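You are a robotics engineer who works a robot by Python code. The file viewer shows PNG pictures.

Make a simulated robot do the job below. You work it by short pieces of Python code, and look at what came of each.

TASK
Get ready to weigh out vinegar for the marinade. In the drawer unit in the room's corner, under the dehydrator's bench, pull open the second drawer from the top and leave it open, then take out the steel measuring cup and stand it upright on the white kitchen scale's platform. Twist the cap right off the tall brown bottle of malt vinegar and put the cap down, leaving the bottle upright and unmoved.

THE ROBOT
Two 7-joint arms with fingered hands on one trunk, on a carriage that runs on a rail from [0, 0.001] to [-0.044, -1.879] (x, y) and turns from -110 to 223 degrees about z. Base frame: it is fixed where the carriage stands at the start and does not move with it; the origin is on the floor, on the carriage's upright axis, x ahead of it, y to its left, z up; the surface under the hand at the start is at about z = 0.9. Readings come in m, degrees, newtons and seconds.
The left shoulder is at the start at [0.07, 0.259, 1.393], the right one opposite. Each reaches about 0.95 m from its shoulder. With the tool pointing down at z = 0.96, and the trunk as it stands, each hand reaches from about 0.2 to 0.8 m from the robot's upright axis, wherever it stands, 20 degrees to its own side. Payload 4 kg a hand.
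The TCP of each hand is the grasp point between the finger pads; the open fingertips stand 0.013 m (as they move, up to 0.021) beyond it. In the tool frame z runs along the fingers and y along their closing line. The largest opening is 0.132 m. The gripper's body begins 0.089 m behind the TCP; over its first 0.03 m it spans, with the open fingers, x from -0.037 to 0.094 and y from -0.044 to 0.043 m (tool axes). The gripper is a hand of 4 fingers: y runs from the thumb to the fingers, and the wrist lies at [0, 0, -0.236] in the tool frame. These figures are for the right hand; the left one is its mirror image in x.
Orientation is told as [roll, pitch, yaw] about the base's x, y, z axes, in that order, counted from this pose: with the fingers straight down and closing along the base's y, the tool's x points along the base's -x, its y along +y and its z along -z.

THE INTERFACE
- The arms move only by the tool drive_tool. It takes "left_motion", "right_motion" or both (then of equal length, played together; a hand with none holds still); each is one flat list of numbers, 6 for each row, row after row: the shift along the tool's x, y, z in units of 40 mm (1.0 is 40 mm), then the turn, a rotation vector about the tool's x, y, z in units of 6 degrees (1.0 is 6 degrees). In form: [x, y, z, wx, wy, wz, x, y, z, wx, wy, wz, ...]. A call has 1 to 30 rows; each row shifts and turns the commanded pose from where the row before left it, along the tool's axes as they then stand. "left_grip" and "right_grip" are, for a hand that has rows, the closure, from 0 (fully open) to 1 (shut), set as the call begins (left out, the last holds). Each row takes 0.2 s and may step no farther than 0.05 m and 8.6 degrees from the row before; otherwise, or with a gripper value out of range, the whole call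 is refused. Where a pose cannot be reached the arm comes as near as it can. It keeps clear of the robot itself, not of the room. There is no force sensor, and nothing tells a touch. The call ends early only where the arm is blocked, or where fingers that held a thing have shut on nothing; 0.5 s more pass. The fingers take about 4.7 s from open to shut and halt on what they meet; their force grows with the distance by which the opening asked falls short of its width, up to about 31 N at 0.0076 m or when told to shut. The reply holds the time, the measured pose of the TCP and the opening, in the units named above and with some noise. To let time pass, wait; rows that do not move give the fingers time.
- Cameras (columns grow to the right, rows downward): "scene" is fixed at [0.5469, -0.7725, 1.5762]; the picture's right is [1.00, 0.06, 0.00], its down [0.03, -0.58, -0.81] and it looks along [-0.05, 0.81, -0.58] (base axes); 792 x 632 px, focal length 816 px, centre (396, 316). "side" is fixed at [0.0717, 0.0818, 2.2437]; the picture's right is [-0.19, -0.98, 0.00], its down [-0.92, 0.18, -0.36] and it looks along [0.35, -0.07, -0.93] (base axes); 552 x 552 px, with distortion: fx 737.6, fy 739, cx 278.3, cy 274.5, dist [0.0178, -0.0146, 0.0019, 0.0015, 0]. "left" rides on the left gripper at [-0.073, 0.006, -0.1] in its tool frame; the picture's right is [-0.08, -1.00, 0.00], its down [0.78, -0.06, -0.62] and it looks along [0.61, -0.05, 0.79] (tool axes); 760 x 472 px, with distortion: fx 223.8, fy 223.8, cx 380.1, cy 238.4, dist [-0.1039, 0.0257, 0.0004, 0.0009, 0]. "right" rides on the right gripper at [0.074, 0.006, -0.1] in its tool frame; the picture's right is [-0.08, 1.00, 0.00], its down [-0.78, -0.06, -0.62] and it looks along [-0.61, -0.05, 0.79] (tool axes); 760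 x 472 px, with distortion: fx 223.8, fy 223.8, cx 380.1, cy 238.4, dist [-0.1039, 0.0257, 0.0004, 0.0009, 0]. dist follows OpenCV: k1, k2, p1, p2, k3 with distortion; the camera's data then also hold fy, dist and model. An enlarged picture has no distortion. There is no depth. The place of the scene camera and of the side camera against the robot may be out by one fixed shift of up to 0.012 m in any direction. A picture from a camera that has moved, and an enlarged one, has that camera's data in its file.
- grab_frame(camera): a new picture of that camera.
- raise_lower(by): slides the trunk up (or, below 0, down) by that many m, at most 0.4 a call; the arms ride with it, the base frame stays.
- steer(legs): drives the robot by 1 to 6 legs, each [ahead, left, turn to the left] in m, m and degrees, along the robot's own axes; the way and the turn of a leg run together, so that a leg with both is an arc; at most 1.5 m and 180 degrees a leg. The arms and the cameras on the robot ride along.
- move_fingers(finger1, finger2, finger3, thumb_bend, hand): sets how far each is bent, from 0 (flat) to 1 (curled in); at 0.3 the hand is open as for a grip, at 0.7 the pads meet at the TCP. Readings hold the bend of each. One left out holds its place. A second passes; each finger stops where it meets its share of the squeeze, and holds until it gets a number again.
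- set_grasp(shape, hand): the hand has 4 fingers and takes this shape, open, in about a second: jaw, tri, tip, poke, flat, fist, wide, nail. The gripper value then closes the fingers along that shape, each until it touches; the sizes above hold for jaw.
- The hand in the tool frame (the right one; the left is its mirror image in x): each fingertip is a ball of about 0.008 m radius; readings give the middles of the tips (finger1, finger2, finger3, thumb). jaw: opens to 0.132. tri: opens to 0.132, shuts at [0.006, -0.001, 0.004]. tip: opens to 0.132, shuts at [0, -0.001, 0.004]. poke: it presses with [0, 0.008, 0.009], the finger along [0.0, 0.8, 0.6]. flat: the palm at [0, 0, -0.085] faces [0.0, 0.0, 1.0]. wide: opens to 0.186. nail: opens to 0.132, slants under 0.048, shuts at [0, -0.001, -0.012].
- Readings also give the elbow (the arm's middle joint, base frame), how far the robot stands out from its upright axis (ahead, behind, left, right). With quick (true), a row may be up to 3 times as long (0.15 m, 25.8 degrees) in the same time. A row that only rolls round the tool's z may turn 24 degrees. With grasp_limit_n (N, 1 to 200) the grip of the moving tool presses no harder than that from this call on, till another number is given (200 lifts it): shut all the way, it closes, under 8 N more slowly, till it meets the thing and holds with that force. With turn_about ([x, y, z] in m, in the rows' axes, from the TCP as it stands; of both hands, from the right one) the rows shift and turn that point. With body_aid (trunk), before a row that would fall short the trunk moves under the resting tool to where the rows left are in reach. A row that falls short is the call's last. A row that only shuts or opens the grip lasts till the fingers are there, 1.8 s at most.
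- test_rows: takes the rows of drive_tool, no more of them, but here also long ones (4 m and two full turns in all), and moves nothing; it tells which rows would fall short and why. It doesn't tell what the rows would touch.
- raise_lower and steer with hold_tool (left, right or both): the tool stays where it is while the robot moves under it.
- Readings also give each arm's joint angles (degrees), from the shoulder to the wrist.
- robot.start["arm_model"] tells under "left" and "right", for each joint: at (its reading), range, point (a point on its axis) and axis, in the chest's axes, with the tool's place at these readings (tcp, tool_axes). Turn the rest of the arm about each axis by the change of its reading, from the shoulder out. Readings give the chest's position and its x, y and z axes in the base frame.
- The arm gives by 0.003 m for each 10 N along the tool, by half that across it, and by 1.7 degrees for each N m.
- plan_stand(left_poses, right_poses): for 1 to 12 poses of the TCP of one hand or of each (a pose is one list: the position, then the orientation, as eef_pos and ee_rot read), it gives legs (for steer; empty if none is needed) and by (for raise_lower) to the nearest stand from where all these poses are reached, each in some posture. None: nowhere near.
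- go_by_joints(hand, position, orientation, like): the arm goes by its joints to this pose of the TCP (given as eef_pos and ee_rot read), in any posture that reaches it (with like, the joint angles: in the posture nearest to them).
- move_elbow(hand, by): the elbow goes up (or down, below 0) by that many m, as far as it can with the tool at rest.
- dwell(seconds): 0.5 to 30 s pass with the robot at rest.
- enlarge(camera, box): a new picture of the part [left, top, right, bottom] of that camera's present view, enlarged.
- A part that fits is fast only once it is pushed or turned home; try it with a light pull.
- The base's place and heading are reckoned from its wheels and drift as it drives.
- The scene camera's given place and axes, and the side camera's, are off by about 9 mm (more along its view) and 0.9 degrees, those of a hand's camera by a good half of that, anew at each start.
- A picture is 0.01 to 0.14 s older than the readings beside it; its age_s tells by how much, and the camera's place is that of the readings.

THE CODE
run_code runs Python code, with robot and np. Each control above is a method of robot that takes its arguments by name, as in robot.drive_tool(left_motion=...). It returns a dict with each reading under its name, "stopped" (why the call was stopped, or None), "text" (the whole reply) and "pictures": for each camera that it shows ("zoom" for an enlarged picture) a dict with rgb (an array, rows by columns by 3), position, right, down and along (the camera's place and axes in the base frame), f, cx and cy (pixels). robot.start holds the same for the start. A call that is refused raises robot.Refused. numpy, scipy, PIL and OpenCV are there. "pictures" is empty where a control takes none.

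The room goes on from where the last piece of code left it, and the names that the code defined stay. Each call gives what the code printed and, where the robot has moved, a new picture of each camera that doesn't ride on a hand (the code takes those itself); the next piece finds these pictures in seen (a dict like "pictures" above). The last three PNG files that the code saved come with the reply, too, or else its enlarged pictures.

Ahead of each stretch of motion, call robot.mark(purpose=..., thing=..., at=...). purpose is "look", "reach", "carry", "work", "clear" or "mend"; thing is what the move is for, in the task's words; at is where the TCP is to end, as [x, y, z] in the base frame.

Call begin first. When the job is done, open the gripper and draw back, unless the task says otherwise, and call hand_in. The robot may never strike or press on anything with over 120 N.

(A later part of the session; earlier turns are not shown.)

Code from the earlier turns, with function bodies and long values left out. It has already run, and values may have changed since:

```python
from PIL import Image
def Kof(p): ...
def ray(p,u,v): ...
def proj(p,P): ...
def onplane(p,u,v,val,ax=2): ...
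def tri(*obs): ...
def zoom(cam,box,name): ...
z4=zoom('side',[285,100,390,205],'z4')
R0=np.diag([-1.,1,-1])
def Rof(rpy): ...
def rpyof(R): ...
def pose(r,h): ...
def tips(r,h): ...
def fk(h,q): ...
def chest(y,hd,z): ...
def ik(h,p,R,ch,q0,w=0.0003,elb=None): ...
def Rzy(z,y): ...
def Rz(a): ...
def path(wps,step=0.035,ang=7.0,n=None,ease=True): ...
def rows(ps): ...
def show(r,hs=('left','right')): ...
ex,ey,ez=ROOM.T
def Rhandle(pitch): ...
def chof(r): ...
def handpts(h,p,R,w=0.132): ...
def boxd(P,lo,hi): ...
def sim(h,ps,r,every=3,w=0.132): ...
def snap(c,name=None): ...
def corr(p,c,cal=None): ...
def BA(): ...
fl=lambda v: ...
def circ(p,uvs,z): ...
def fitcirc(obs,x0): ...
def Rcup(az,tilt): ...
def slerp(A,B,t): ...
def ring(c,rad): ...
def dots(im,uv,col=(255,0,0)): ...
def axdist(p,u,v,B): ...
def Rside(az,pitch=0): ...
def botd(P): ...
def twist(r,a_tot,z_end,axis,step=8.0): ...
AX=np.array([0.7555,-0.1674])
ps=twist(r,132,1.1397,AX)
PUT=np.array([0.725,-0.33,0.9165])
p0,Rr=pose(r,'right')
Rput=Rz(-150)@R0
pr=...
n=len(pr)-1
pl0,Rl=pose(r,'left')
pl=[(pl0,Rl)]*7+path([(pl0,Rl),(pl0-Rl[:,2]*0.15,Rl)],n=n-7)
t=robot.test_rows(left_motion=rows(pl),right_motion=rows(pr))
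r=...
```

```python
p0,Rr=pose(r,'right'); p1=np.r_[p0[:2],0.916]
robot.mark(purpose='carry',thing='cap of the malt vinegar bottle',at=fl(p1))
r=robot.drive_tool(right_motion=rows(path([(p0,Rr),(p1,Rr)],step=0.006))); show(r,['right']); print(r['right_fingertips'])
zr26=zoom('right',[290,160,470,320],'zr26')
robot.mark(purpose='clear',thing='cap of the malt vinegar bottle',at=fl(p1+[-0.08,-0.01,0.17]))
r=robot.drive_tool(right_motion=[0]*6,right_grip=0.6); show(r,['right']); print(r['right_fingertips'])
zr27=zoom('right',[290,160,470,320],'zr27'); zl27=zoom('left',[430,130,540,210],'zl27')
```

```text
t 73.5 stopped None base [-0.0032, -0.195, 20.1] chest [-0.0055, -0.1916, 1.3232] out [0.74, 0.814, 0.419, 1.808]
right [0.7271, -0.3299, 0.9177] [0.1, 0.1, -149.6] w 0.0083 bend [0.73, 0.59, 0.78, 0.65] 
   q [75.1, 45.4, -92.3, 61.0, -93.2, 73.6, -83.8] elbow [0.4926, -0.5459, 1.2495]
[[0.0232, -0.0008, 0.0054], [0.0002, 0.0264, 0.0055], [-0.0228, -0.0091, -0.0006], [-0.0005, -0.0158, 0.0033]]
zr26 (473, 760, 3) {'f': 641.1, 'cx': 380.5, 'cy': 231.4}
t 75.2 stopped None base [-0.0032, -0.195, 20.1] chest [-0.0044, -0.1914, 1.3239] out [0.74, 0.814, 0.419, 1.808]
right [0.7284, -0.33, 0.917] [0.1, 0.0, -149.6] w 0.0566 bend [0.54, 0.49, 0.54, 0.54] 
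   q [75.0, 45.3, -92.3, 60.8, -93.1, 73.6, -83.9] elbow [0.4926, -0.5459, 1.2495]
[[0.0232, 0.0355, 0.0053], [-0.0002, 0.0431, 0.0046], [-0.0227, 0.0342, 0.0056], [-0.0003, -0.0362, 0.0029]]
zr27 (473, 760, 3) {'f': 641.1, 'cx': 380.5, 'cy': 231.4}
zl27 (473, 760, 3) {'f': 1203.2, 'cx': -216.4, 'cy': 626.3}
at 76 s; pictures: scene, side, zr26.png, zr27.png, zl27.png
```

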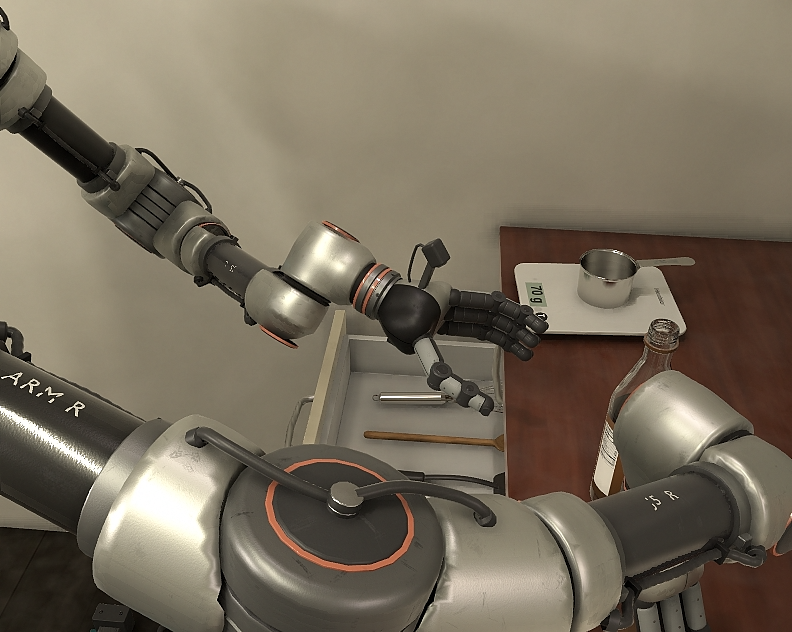

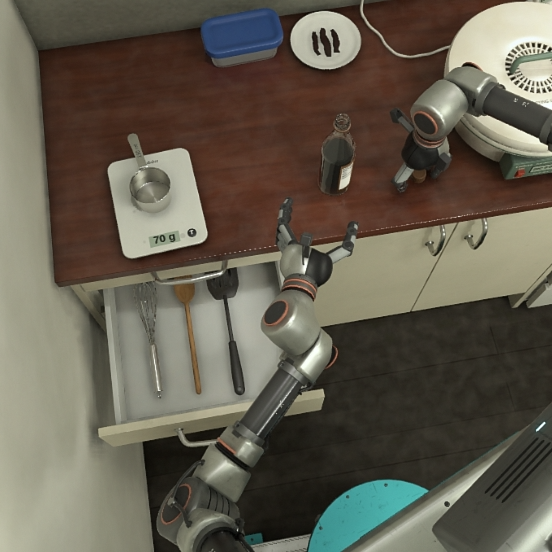

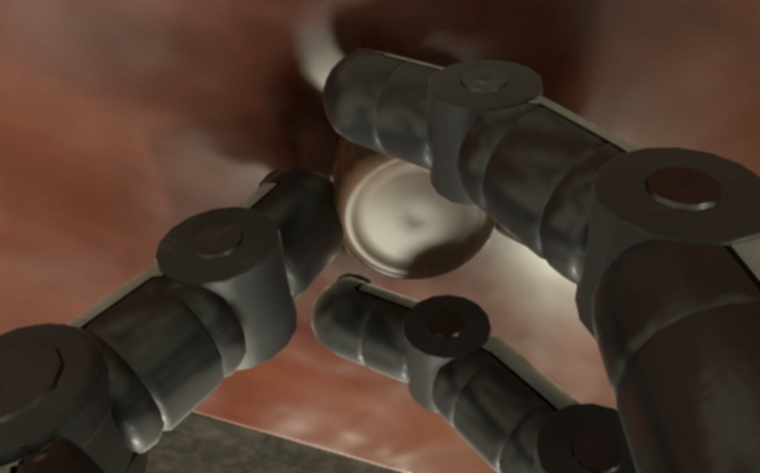

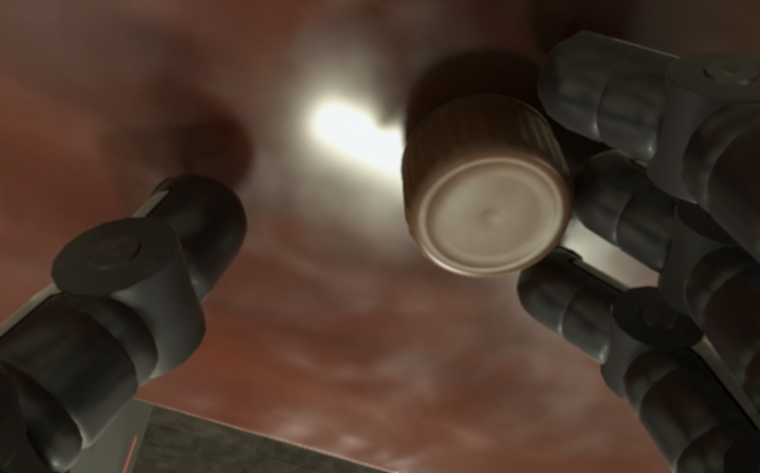

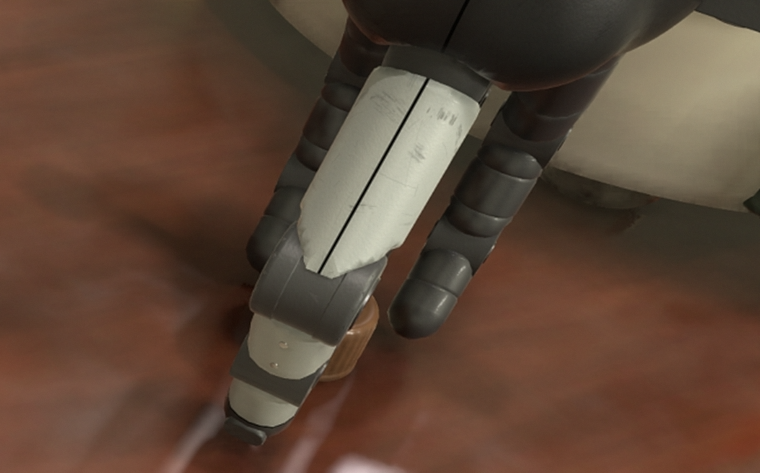

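```python
p0,Rr=pose(r,'right'); pe=p0+np.array([-0.11,-0.01,0.16])
ps=path([(p0,Rr),(p0+Rr[:,1]*0.006+ez*0.008,Rr),(p0+Rr[:,1]*0.006+ez*0.05,Rr),(pe,Rr)],step=0.028)
t=robot.test_rows(right_motion=rows(ps)); print(t['text'][:60])
robot.mark(purpose='clear',thing='cap of the malt vinegar bottle',at=fl(pe))
r=robot.drive_tool(right_motion=rows(ps),right_grip=0.2); show(r)
zs28=zoom('side',[280,80,480,280],'zs28'); zs29=zoom('side',[285,100,390,205],'zs29')
Image.fromarray(np.hstack([z4['rgb'],zs29['rgb']])).save('cmp.png'); left28=snap('left','left28')
Image.fromarray(zs28['rgb']).save('zs28b.png')
```

```text
every row is in reach
right fingertips at the last pose, as 
t 78.3 stopped None base [-0.0032, -0.195, 20.1] chest [-0.0045, -0.1916, 1.3239] out [0.684, 0.814, 0.419, 1.808]
left [0.6243, -0.1041, 1.0206] [0.5, -74.8, -26.3] w 0.1037 bend [0.38, 0.38, 0.38, 0.39] 
   q [33.5, 11.8, -68.1, 95.6, -9.1, -31.6, 136.0] elbow [0.1528, 0.1979, 1.018]
right [0.6168, -0.3401, 1.0749] [0.1, 0.2, -149.7] w 0.1051 bend [0.38, 0.38, 0.38, 0.38] 
   q [87.3, 60.9, -88.1, 95.8, -91.6, 89.4, -65.1] elbow [0.4545, -0.6306, 1.3144]
zs28 (552, 552, 3) {'f': 2038.4, 'cx': -4.4, 'cy': 536.7}
zs29 (552, 552, 3) {'f': 3879.7, 'cx': -35.1, 'cy': 916.7}
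at 78 s; pictures: scene, side, cmp.png, left28.png, zs28b.png
```

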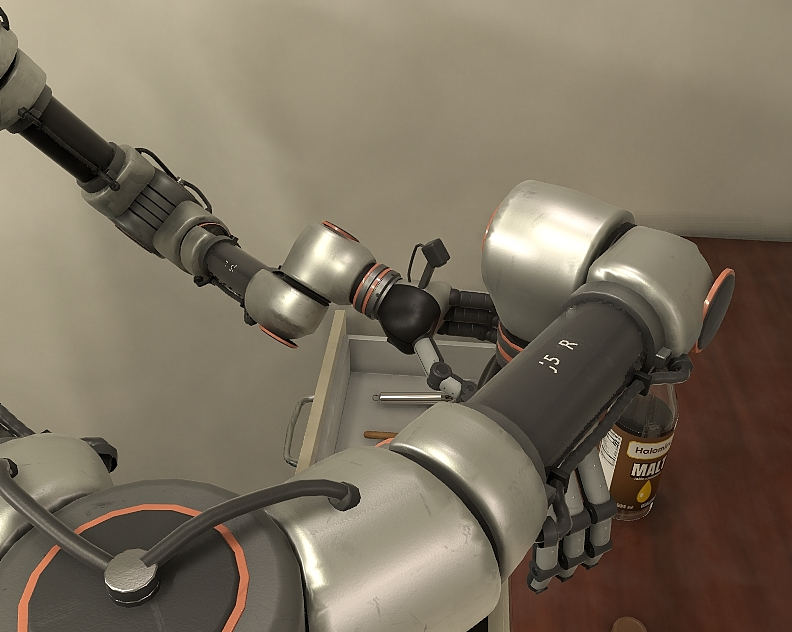

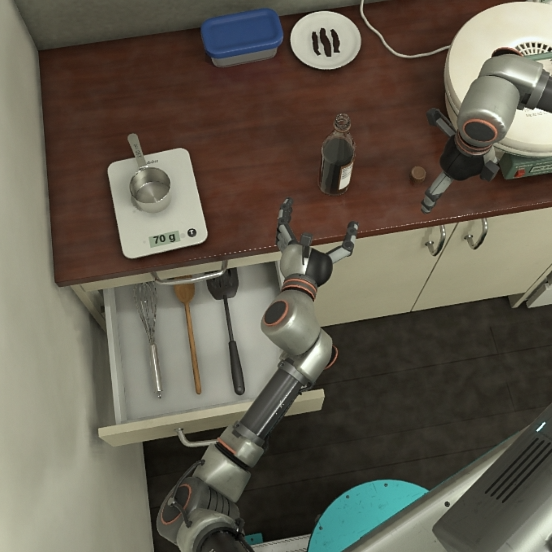

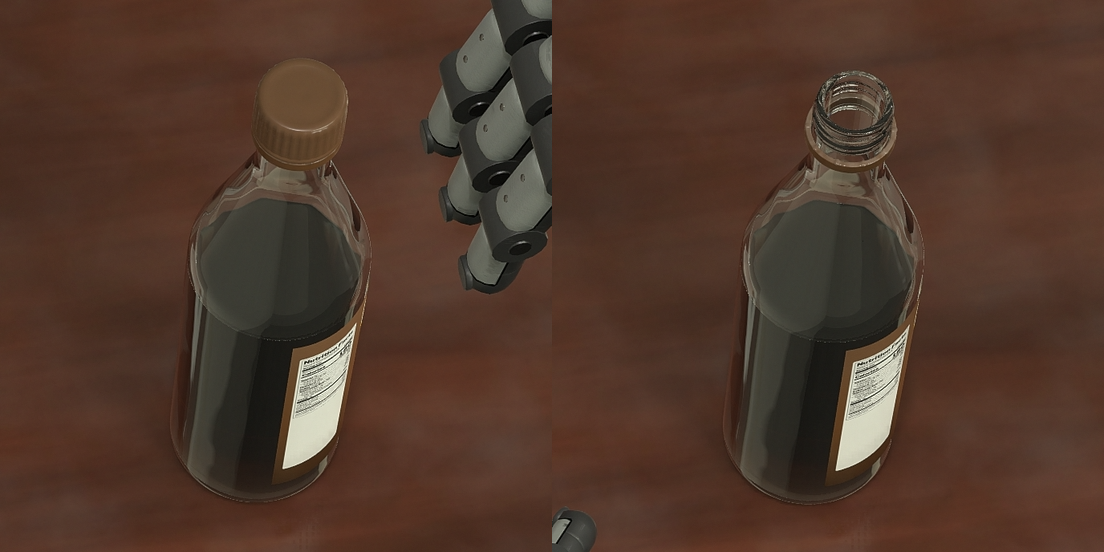

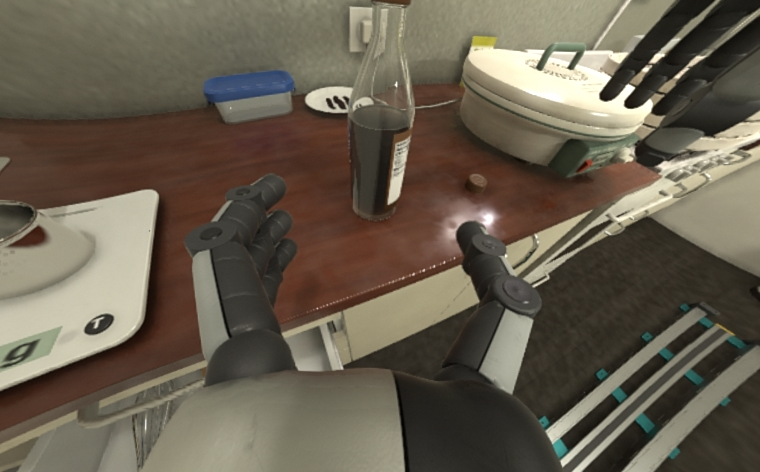

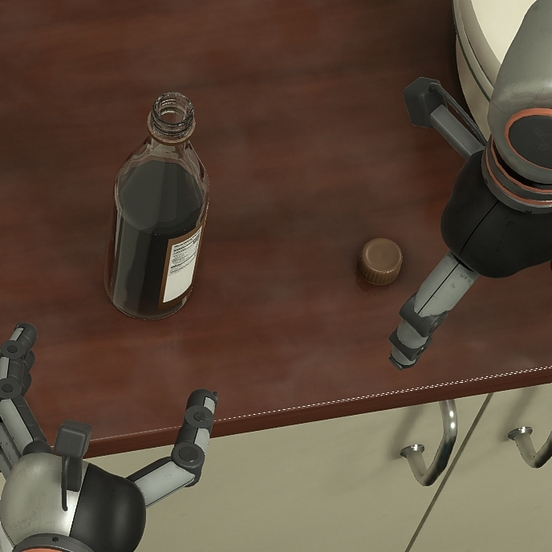

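Request:
hand_in()

```text
Handed in.
```

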